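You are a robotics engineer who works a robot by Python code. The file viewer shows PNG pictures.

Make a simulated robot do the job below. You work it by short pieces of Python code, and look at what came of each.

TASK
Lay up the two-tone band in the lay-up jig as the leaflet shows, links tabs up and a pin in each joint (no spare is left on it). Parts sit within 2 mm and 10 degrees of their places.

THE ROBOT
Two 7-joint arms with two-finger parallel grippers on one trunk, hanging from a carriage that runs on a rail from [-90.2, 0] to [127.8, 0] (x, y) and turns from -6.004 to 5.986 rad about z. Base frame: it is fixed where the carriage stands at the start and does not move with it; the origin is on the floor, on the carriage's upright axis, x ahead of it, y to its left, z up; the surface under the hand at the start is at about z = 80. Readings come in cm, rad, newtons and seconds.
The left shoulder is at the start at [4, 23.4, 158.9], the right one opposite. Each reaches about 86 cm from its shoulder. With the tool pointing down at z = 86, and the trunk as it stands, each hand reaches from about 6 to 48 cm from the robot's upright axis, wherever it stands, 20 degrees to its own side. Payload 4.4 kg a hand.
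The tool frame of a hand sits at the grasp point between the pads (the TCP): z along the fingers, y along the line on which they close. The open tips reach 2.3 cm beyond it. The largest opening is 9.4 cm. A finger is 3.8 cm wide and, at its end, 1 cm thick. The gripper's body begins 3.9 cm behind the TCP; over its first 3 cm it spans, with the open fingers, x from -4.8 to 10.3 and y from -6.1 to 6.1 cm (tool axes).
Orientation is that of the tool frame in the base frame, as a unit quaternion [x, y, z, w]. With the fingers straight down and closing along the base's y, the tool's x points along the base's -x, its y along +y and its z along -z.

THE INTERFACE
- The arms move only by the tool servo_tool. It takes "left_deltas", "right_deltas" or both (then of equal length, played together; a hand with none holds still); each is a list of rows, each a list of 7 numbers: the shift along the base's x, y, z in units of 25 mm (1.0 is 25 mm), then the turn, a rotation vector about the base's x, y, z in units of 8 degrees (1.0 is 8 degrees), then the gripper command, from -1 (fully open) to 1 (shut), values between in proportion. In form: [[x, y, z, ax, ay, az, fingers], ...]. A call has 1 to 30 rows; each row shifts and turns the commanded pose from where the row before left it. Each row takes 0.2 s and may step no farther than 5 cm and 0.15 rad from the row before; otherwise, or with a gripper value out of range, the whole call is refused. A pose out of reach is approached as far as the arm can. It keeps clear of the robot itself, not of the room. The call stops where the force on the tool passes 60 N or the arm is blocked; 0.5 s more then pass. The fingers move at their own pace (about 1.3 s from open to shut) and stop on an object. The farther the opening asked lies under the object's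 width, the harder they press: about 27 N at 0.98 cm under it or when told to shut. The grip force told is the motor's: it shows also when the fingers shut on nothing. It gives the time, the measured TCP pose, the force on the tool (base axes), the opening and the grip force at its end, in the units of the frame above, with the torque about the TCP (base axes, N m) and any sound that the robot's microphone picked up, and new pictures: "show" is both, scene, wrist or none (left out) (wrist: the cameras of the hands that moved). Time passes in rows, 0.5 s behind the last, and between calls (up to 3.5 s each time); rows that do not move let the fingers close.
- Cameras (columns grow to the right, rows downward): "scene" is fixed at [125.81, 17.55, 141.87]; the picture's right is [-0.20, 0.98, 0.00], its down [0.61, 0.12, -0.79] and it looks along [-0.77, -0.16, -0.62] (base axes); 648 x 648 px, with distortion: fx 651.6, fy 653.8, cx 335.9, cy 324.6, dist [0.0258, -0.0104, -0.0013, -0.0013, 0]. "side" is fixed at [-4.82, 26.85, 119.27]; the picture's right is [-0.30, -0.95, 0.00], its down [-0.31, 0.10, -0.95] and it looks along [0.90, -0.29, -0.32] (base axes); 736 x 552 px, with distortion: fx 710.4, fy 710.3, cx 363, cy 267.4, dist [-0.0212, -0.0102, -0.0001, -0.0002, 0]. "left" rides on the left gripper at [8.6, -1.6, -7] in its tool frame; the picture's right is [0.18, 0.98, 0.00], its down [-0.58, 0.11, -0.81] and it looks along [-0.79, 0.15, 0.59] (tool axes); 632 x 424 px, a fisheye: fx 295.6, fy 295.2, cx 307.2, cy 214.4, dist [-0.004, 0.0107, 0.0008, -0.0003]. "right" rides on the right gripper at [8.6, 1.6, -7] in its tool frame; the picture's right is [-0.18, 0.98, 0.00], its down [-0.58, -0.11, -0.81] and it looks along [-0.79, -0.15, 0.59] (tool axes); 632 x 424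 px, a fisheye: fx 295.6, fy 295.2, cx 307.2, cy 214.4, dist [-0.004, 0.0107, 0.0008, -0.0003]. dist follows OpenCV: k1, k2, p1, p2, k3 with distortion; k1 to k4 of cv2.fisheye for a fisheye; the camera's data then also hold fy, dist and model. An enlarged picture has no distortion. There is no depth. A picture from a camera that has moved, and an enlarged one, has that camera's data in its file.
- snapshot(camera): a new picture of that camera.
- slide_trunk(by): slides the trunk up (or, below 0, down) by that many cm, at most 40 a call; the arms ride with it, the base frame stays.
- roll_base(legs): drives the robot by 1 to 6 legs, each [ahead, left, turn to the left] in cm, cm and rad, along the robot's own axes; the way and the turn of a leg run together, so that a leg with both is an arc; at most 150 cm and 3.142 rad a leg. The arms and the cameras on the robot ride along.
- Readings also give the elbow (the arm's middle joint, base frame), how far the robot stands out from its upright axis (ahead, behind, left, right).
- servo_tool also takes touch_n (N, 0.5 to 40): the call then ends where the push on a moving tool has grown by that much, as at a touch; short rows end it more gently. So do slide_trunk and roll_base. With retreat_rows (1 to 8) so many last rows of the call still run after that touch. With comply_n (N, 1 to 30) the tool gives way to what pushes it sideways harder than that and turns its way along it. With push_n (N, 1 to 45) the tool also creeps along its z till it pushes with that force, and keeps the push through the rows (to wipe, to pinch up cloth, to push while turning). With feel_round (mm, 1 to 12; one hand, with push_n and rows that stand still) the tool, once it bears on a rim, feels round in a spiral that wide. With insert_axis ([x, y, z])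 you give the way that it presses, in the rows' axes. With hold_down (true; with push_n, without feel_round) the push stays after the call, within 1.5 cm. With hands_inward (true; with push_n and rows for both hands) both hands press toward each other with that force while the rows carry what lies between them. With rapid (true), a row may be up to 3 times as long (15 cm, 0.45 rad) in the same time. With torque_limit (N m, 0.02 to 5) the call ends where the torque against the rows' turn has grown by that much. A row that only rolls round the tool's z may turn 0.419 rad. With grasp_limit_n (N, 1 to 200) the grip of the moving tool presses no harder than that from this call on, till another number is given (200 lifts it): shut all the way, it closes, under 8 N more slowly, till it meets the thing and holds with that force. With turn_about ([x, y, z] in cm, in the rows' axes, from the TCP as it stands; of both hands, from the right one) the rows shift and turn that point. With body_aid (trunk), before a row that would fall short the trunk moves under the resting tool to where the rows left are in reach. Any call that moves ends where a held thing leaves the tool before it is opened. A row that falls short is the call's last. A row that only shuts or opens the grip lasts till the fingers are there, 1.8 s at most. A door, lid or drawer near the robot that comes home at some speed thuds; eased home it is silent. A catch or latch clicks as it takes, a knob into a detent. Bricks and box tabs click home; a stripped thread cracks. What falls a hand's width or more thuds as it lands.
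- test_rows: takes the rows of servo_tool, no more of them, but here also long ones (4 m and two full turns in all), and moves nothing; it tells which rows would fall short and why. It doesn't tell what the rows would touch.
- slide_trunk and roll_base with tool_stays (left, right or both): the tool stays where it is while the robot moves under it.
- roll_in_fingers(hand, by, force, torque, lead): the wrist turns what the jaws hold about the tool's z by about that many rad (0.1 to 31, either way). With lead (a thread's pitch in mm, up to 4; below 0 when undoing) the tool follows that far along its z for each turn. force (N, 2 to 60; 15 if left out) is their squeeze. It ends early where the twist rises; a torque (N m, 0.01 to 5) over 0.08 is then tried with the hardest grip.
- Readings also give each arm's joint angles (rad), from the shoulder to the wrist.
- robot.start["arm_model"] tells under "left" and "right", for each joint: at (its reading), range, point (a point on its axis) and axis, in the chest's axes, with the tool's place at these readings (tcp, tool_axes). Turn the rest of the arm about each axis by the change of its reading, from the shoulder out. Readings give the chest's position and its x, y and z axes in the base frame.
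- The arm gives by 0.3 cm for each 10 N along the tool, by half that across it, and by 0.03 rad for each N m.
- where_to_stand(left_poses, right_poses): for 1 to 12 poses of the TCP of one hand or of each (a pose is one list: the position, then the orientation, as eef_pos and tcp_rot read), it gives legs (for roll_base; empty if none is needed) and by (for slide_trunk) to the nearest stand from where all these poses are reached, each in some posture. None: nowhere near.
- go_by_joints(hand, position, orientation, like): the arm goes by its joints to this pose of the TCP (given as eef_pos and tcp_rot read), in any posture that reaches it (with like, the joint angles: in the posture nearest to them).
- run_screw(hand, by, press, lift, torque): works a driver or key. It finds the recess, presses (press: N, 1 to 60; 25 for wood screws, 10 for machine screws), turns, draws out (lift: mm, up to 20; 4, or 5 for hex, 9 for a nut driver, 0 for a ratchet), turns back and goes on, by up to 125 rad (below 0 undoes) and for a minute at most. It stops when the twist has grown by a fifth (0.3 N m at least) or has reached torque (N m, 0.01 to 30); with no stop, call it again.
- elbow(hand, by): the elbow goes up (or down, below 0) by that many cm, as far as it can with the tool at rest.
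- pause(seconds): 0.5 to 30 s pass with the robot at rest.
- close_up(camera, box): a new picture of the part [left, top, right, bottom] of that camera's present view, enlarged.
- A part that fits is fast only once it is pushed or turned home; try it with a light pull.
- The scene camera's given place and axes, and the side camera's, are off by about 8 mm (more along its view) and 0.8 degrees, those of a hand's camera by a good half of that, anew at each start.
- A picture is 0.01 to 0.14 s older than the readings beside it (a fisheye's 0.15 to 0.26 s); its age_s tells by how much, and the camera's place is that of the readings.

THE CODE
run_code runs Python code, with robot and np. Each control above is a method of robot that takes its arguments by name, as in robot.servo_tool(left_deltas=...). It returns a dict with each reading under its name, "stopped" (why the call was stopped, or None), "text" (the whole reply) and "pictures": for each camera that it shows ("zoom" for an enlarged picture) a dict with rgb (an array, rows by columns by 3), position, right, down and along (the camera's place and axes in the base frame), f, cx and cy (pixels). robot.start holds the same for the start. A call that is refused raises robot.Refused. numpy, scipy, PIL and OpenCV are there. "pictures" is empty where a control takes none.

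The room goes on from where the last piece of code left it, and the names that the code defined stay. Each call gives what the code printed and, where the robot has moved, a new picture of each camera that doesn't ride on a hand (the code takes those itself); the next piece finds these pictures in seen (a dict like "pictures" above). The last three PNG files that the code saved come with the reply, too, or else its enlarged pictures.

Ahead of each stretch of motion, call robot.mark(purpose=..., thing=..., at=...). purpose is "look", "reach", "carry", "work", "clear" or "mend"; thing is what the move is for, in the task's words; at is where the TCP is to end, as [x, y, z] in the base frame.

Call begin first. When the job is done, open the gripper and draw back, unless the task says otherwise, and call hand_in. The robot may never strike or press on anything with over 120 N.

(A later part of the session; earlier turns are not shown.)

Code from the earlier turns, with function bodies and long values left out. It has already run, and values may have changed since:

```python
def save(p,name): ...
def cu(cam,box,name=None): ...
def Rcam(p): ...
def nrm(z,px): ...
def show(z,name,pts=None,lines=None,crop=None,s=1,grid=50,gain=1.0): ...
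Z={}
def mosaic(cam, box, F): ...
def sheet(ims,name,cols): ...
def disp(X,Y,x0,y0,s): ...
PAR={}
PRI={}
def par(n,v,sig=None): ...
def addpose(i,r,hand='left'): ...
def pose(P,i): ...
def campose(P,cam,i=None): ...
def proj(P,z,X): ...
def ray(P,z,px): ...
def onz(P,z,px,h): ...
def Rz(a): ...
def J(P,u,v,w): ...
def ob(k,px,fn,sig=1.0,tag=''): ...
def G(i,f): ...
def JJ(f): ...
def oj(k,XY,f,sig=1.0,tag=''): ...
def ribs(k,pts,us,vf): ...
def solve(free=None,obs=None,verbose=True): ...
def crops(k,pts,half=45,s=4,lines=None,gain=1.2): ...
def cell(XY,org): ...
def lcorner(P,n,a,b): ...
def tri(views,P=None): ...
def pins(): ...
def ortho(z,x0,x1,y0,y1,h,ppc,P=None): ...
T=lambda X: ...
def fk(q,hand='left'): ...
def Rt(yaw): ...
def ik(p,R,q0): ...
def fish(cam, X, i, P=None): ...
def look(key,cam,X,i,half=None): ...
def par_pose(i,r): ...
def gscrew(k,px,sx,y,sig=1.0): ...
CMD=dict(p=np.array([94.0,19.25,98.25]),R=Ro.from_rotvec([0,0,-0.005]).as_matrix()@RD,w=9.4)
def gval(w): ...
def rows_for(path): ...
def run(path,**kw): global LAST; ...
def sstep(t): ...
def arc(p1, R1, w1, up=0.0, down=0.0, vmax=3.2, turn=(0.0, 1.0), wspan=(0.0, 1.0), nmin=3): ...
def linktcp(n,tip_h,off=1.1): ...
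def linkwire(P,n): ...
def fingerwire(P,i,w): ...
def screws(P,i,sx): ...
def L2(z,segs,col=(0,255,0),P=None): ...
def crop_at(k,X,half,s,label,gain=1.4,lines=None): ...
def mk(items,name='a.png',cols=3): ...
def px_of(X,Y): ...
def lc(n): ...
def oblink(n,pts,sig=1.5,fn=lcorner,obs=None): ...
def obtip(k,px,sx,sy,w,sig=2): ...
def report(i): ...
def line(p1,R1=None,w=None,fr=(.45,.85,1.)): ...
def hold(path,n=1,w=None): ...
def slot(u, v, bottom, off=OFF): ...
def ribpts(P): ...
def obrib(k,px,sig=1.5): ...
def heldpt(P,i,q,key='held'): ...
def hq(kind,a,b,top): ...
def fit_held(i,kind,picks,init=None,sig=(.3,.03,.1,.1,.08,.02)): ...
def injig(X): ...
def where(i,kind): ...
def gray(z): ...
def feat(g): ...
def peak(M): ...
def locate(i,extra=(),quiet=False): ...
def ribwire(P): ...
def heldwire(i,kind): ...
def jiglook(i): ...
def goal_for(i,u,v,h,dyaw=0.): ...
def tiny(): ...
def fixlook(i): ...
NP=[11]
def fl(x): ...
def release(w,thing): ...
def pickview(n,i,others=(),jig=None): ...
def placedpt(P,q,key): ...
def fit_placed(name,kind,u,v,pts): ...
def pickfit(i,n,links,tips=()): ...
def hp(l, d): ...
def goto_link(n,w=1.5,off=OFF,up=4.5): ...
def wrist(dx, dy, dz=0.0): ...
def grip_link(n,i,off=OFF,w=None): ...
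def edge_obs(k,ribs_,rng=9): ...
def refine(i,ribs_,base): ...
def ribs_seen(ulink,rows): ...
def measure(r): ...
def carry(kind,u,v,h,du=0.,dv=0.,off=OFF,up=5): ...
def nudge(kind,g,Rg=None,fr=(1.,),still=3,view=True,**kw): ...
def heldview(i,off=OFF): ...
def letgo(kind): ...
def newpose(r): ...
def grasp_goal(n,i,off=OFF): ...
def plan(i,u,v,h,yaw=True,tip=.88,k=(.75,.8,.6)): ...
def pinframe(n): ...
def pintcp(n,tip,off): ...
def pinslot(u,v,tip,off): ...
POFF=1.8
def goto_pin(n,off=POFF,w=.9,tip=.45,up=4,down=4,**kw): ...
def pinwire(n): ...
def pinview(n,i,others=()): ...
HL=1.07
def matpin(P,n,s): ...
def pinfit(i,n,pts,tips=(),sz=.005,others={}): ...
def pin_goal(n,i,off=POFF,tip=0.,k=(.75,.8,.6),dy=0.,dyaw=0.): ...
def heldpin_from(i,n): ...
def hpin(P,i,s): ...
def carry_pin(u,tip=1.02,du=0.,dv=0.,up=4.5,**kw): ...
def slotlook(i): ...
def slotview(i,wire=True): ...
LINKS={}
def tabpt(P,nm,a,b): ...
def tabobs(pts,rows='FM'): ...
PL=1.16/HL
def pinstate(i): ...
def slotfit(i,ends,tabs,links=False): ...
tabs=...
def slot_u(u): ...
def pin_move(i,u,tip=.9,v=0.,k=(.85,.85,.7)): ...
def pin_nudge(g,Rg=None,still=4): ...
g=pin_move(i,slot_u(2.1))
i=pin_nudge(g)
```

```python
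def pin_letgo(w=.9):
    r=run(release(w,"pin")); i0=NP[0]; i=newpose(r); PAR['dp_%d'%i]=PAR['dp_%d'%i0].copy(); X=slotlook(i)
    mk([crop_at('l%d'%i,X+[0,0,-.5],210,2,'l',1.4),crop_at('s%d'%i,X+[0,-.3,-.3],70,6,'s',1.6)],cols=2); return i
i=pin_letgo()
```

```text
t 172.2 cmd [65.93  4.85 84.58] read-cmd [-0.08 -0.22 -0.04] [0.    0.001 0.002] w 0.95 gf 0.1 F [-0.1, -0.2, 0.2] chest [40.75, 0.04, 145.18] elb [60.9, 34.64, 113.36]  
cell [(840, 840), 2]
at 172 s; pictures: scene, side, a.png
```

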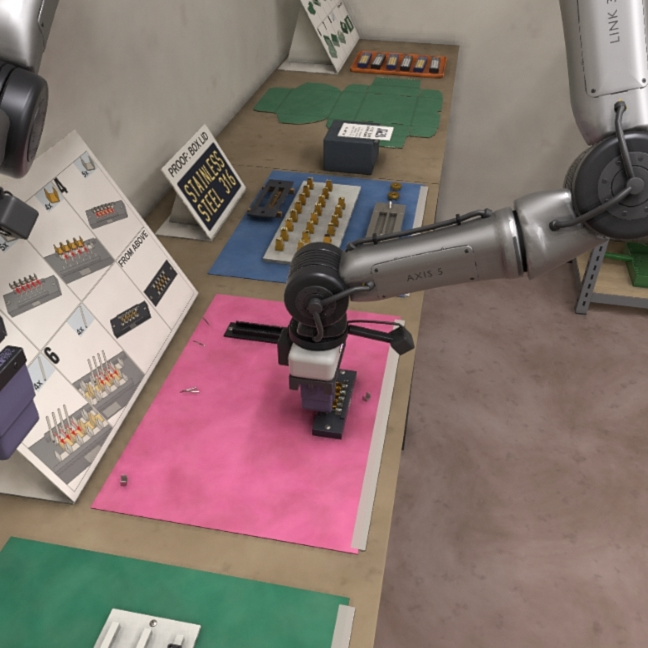

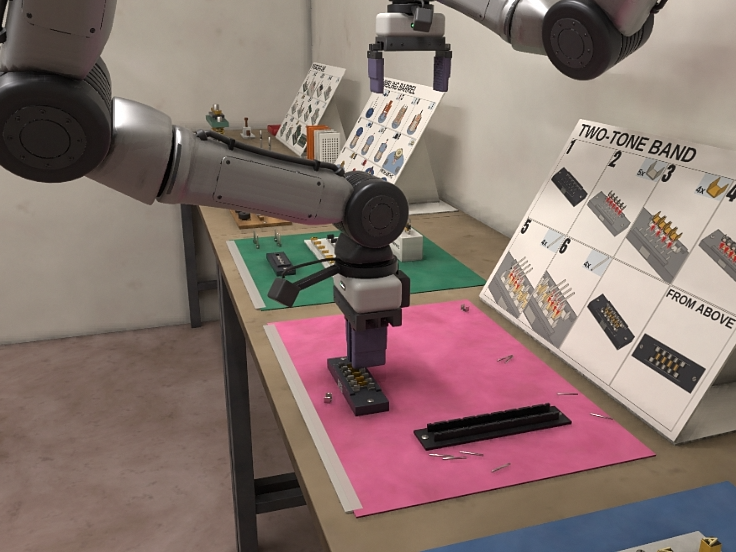

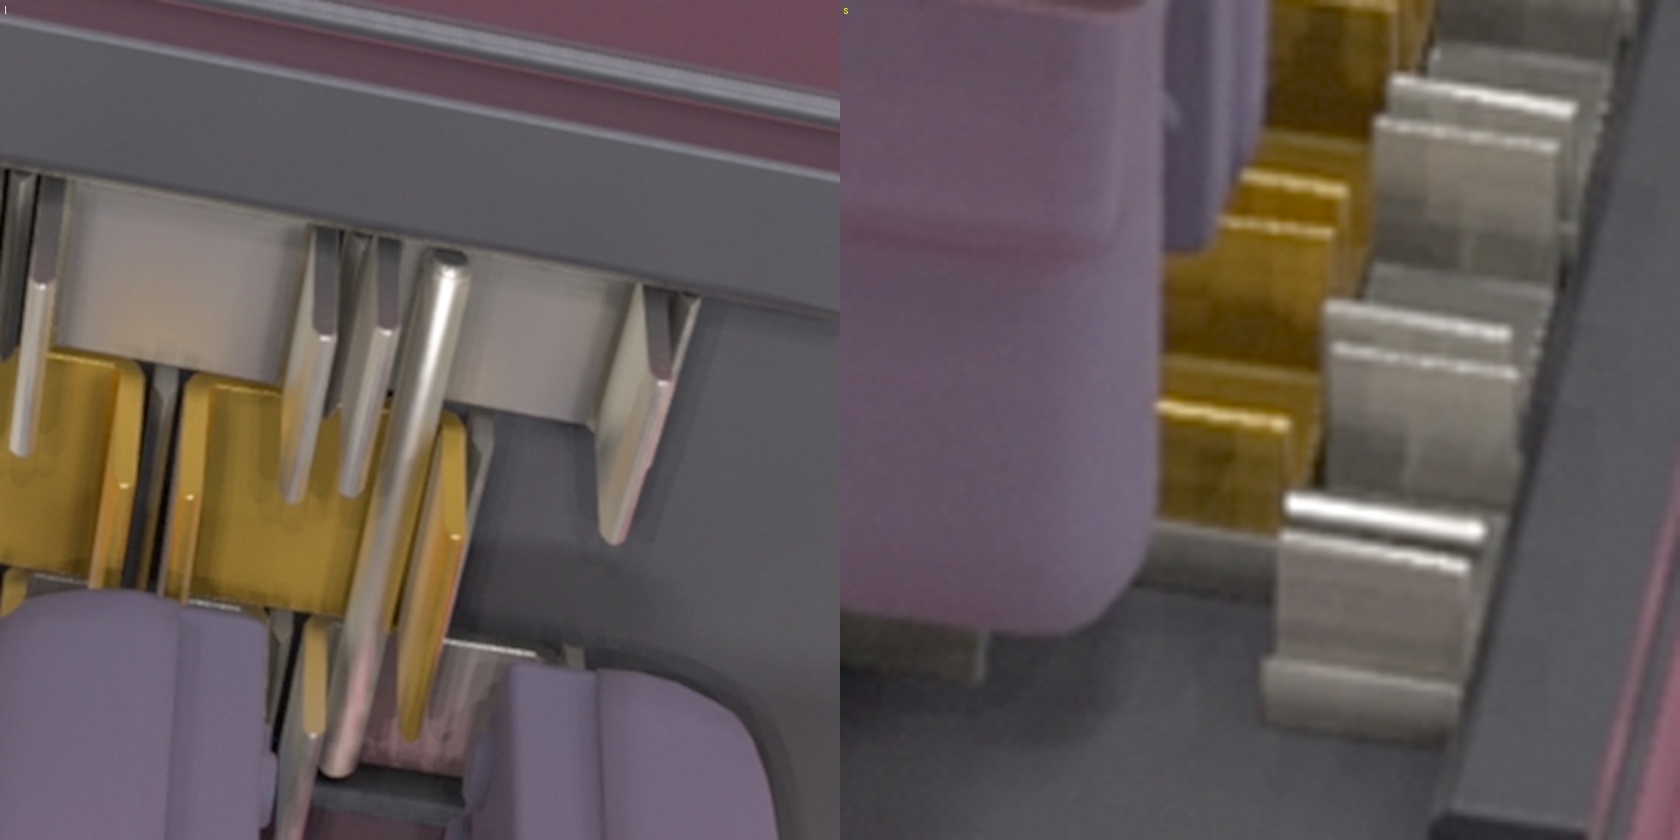

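```python
n='P3'; i=goto_pin(n); pinview(n,i,('P4','P5','P6'))
```

```text
t 175.3 cmd [45.41 -3.61 82.94] read-cmd [ 0.01 -0.03 -0.14] [ 0.002 -0.003 -0.004] w 0.95 gf 0.0 F [0.1, -0.6, -0.3] chest [40.75, 0.04, 145.16] elb [49.04, 27.48, 107.93]  
cell [(560, 560), 3]
at 175 s; pictures: scene, side, a.png
```

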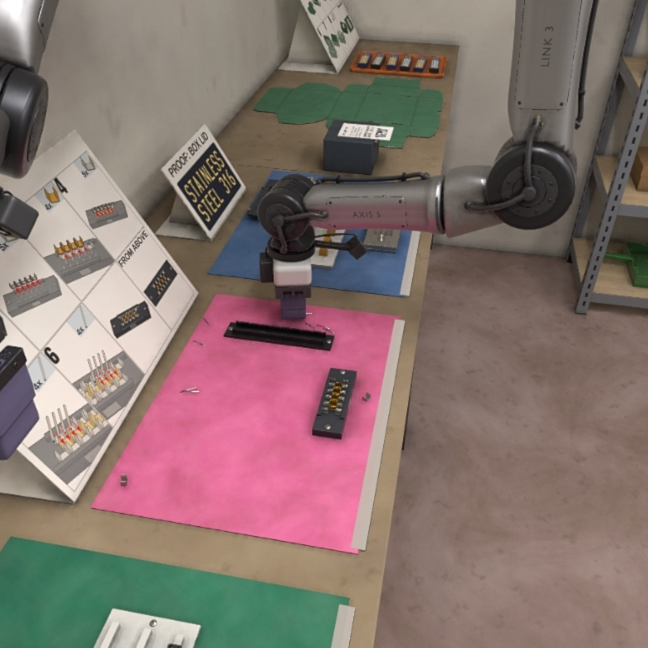

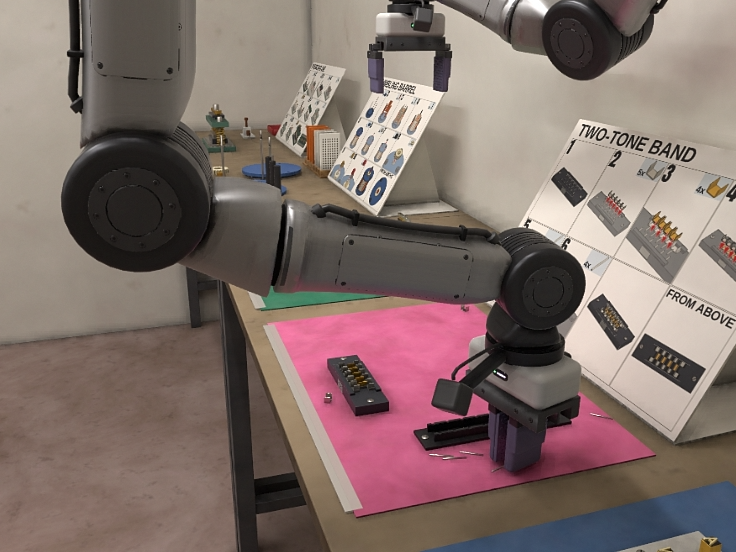

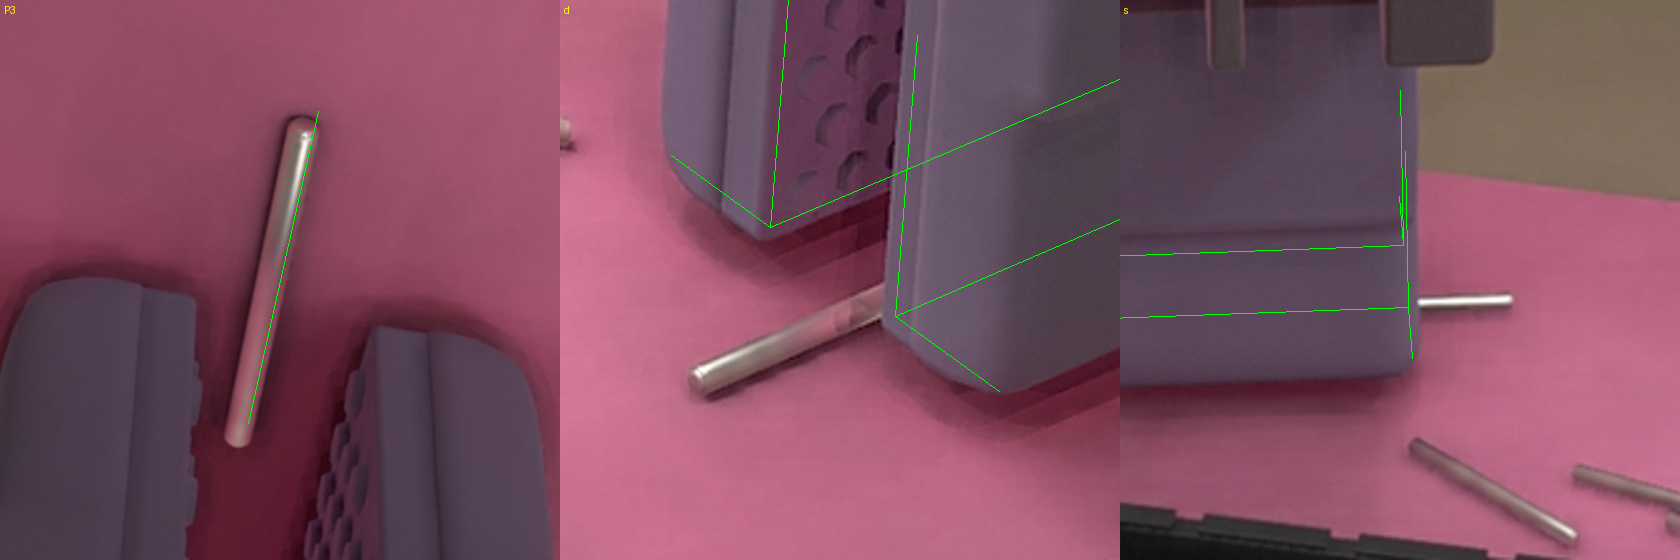

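```python
HL=1.16; PL=1.
pinfit(i,n,[(303,125),(239,439),(696,380),(1512,301)],[((765,238),1,1),((884,324),1,-1)])
def grip_pin(n,i,off=POFF,tip=-.04,**kw):
    g,Rg=pin_goal(n,i,off,tip=tip,**kw); print('final approach',g-CMD['p'])
    r=run(hold(hold(line(g,Rg,fr=(.6,1.)),1),1,w=0.),grasp_limit_n=6); print('mean F',r.get('left_mean force')); return r
r=grip_pin(n,i); i=newpose(r); pinview(n,i)
```

```text
pin/l87 0.9; pin/d87 0.7; pin/s87 0.7; tip/d87 1.0
pose [45.4703 -3.5964 82.8522] minus cmd [ 0.0624  0.0125 -0.0837] rot [ 0.0025 -0.0031 -0.0051] tip over mat 0.347
sd [0.0258 0.0196 0.0248]
mP3 [44.9308 -1.8997  1.8485  0.0009 -0.0008] in tool [[0.617, -0.071, 2.555], [2.937, -0.095, 2.558]]
final approach [-0.0305 -0.0278 -0.4278]
t 177.0 cmd [45.38 -3.64 82.51] read-cmd [-0.03 -0.11  0.  ] [ 0.     0.004 -0.004] w 0.09 gf 26.8 F [-1.2, 0.1, 2.5] chest [40.75, 0.04, 145.16] elb [49.09, 27.45, 108.15]  
mean F [-0.29, 0.32, 2.77]
cell [(560, 560), 3]
at 177 s; pictures: scene, side, a.png
```

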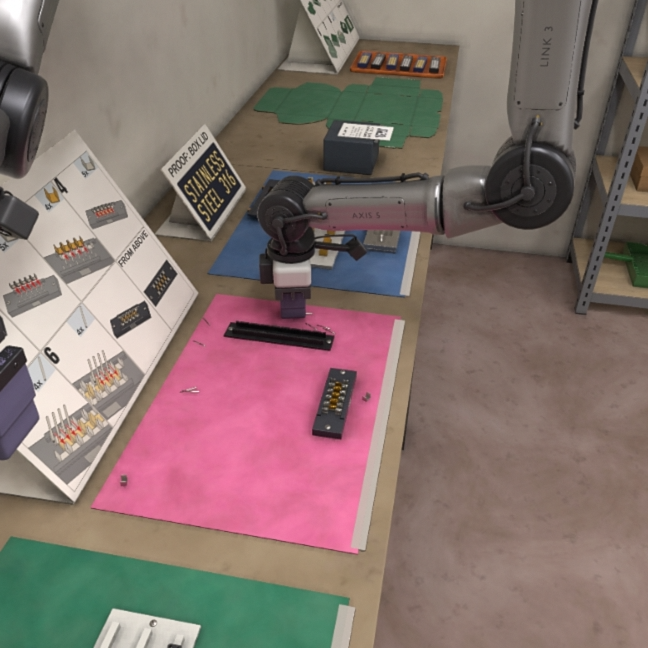

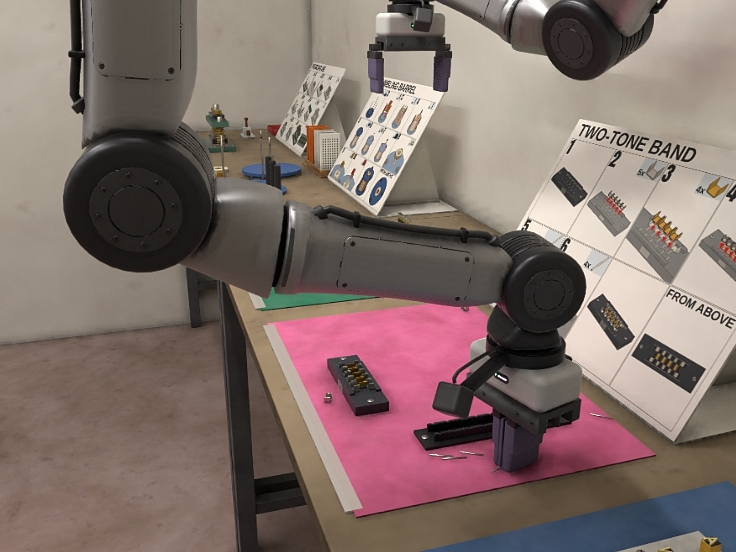

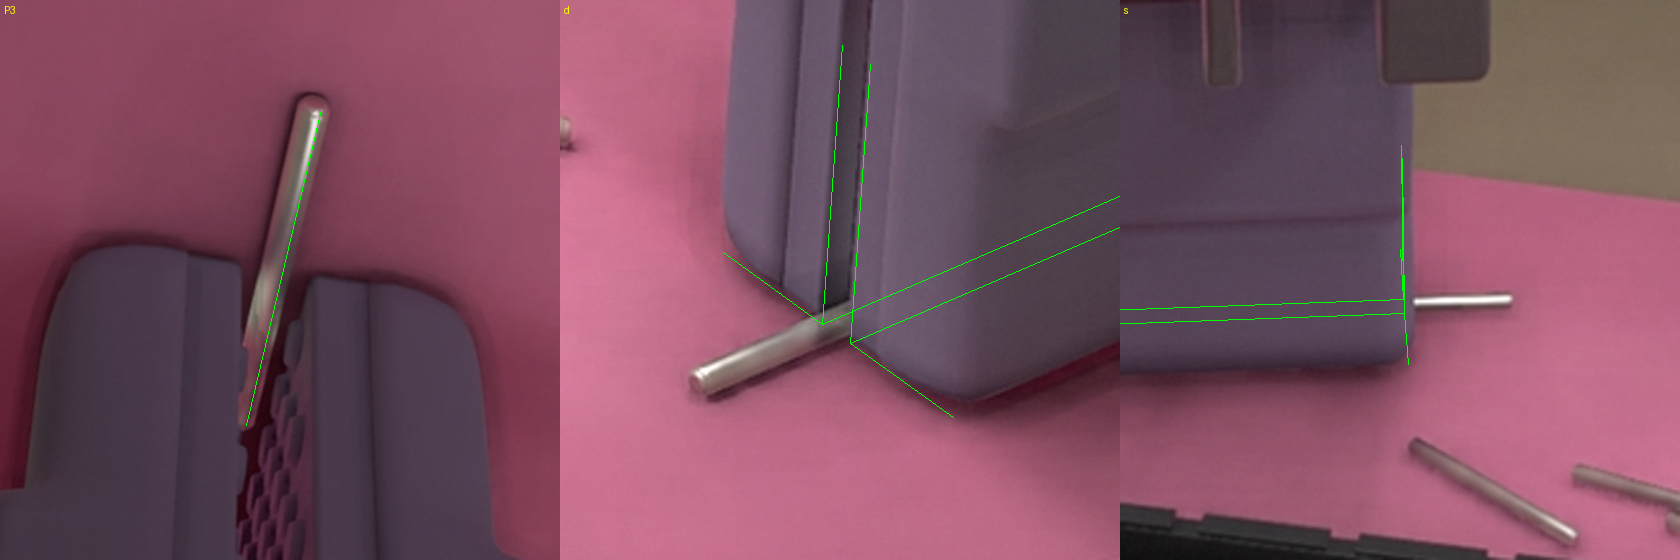

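```python
pinfit(i,n,[(313,103),(697,380),(1512,300)],[((850,342),1,-1)])
print(heldpin_from(i,n))
i=carry_pin(1.5,tip=.99,dv=.04); slotview(i,False)
```

```text
pin/l88 0.4; pin/d88 0.4; pin/s88 0.2; tip/d88 0.3
pose [45.4401 -3.6899 82.5011] minus cmd [ 0.0627 -0.0531 -0.007 ] rot [ 0.      0.0037 -0.0045] tip over mat -0.005
sd [0.0259 0.0202 0.0271]
mP3 [44.9222 -1.8885  1.843   0.0001  0.0001] in tool [[0.714, -0.012, 2.205], [3.034, -0.022, 2.206]]
[ 1.8736 -0.0166  2.2056]
t 180.1 cmd [65.33  4.76 84.66] read-cmd [ 0.04 -0.18 -0.02] [-0.004  0.002  0.004] w 0.09 gf 27.0 F [-0.2, -0.3, -0.1] chest [40.63, -0.09, 145.12] elb [60.9, 34.63, 112.99]  
cell [(840, 840), 2]
at 180 s; pictures: scene, side, a.png
```

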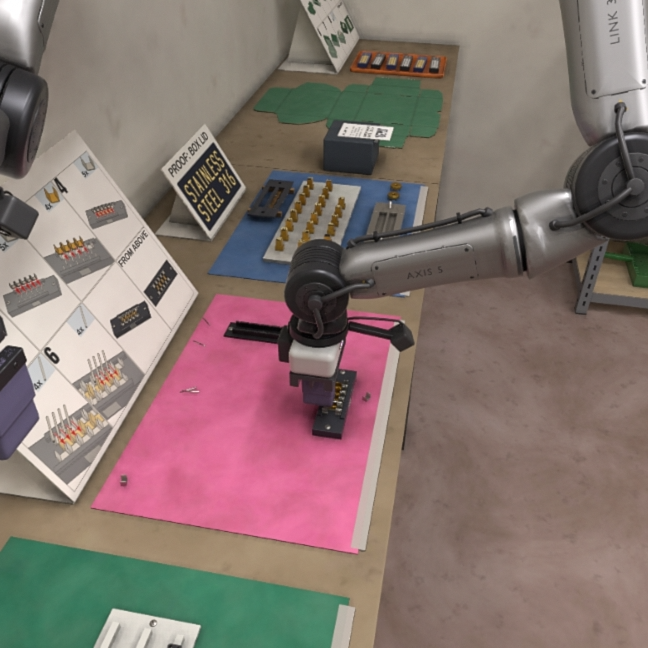

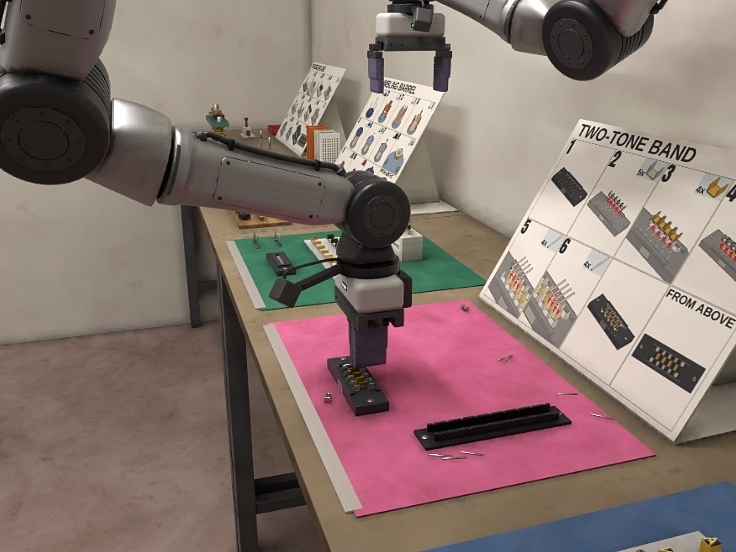

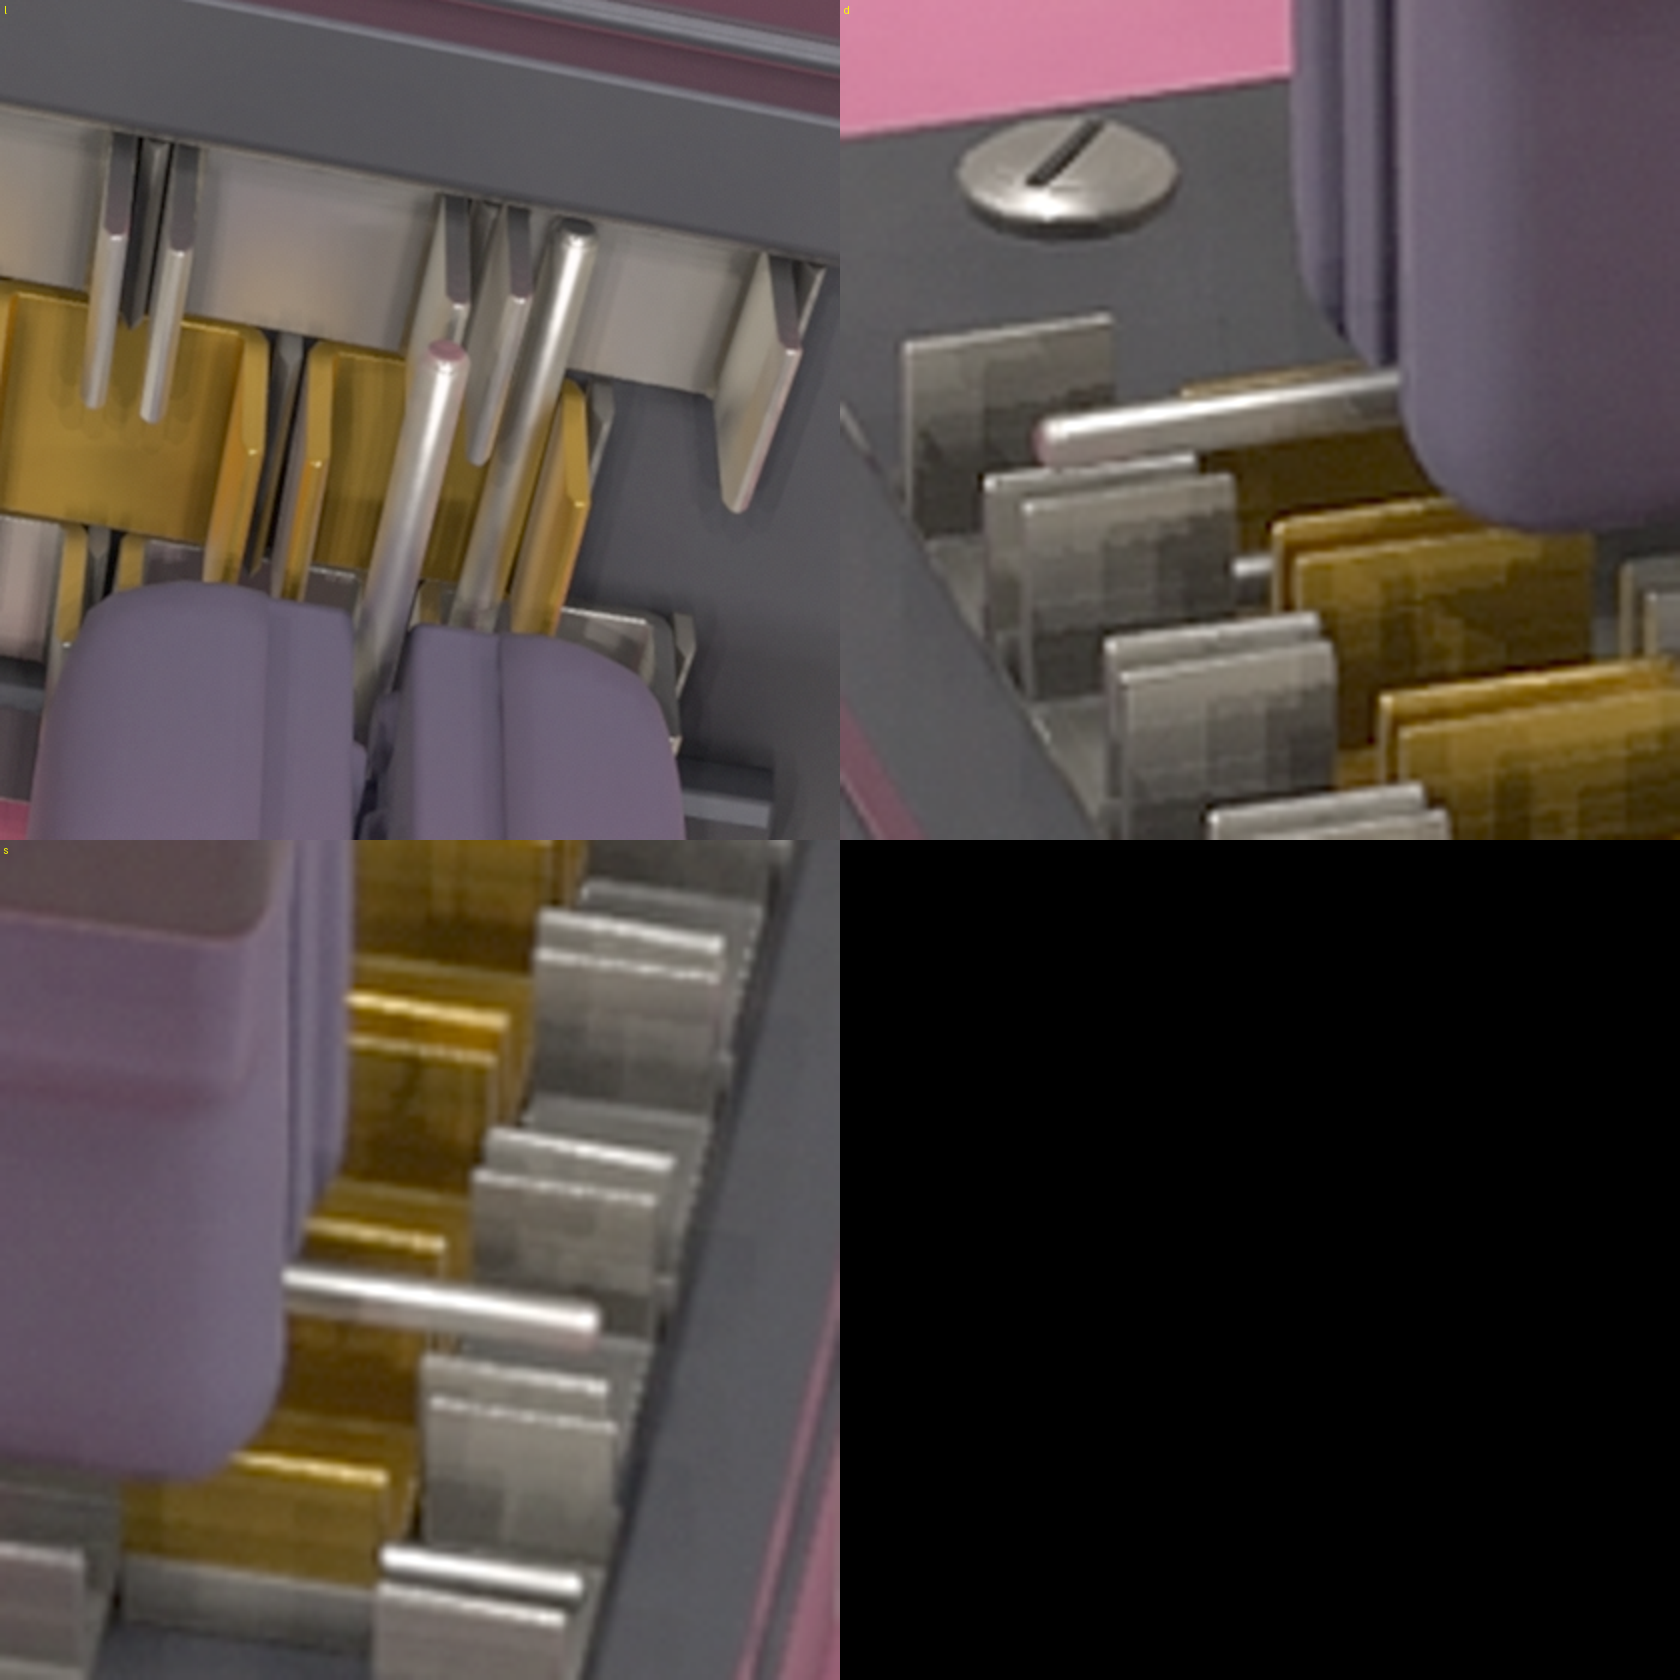

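```python
def slotfit(i,ends,tabs,links=False):
    ob_=[]
    for XY in ends:
        k,px=px_of(*XY); ob_.append((k,px,lambda P:hpin(P,i,PL),1.2 if k[0]=='l' else .5,'pin'))
    solve(['dp_%d'%i,'hp'],ob_,verbose=False)
    obs,used=tabobs(tabs); obs+=ob_
    SD=solve(['dp_%d'%i,'hp']+(used if links else []),obs); report(i); print('hp',PAR['hp'],'sd pose',SD['dp_%d'%i][:3])
    if links:
        for u in used: print(u,np.round(PAR[u],3))
    return pinstate(i)
c,e=slotfit(i,[(446,351),(1041,446),(600,1326)],[(116,236,'F',1),(94,404,'F',-1),(181,251,'F',1),(151,420,'F',-1),(458,305,'F',1),(521,297,'F',1),(478,461,'F',-1),(793,350,'F',1),(736,510,'F',-1),(249,452,'M',1),(316,463,'M',1),(580,504,'M',1)]); print(slot_u(1.5))
```

```text
tab/l89 0.8; pin/l89 0.3; pin/d89 0.2; pin/s89 0.2
pose [65.4986  4.6597 84.6639] minus cmd [ 0.1649 -0.0992  0.0019] rot [-0.0038  0.0022  0.004 ] tip over mat 2.158
hp [ 1.8696 -0.0047  2.2225 -0.0015  0.0112] sd pose [0.0078 0.0148 0.0218]
pin centre [ 1.649 -0.053  1.041] ends [ 1.656 -1.213  1.059] [1.641 1.107 1.023] tip h 0.972
1.4997983450151704
at 180 s; pictures: none, as the robot has not moved
```

```python
g=pin_move(i,slot_u(1.5),tip=.91); i=pin_nudge(g)
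```

```text
move [-0.124   0.0453 -0.0613]
t 181.2 cmd [65.21  4.8  84.6 ] read-cmd [ 0.08 -0.37  0.13] [-0.004  0.002  0.004] w 0.09 gf 27.3 F [0.1, -1.1, -0.3] chest [40.63, -0.09, 145.12] elb [60.9, 34.63, 112.99]  
cell [(840, 840), 2]
at 181 s; pictures: scene, side, a.png
```

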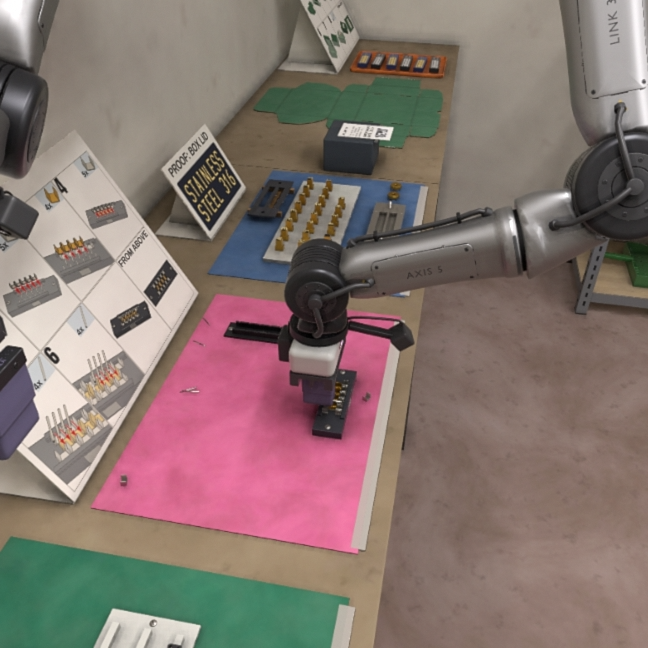

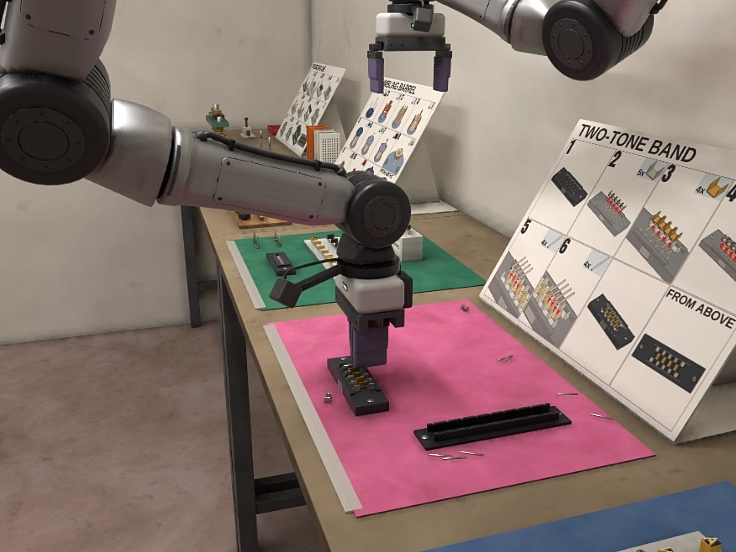

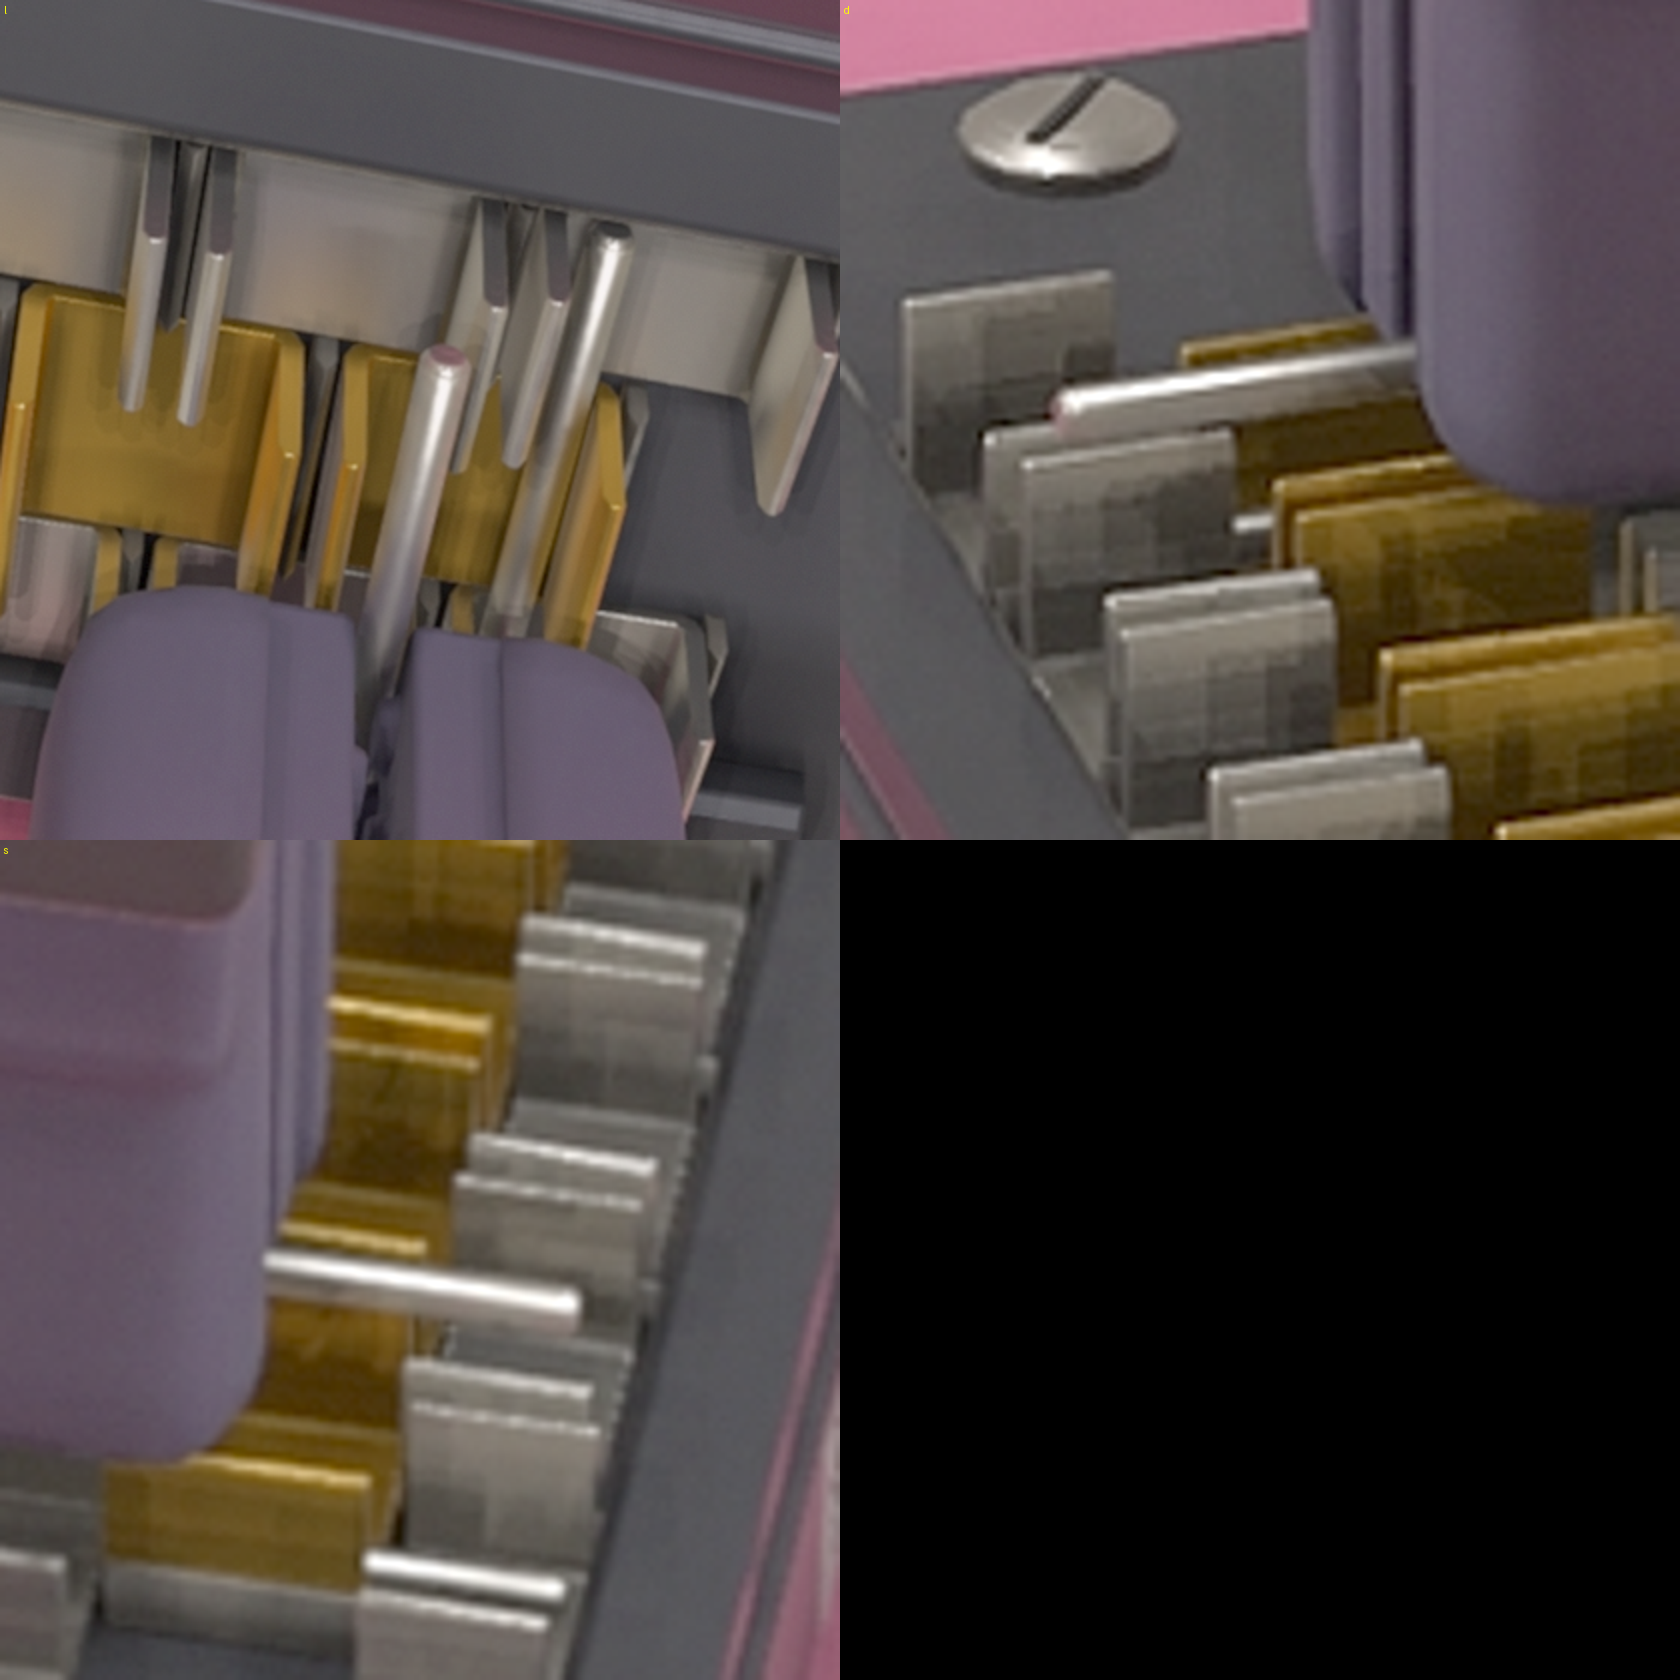

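```python
PRI['hp']=(PAR['hp'].copy(),np.array([.01,.005,.01,.003,.01]))
c,e=slotfit(i,[(447,356),(1057,417),(581,1310)],[(156,237,'F',1),(131,408,'F',-1),(219,253,'F',1),(189,423,'F',-1),(497,307,'F',1),(558,301,'F',1),(513,464,'F',-1),(828,353,'F',1),(770,513,'F',-1),(288,455,'M',1),(352,466,'M',1),(616,506,'M',1)])
```

```text
tab/l90 0.7; pin/l90 0.4; pin/d90 0.3; pin/s90 0.3
pose [65.3778  4.6303 84.6706] minus cmd [ 0.1681 -0.1739  0.0698] rot [-0.0036  0.0025  0.0041] tip over mat 2.165
hp [ 1.8722 -0.0033  2.2251 -0.001   0.0142] sd pose [0.0076 0.0098 0.0135]
pin centre [ 1.528 -0.079  1.046] ends [ 1.535 -1.239  1.067] [1.521 1.081 1.025] tip h 0.979
at 181 s; pictures: none, as the robot has not moved
```

```python
i=pin_nudge(CMD['p']+np.array([-.01,.045,-.02]))
```

```text
t 182.3 cmd [65.2   4.85 84.58] read-cmd [ 0.01 -0.2   0.09] [-0.004  0.002  0.004] w 0.09 gf 26.9 F [-0.6, 0.3, 0.4] chest [40.63, -0.09, 145.12] elb [60.66, 34.52, 112.83]  
cell [(840, 840), 2]
at 182 s; pictures: scene, side, a.png
```

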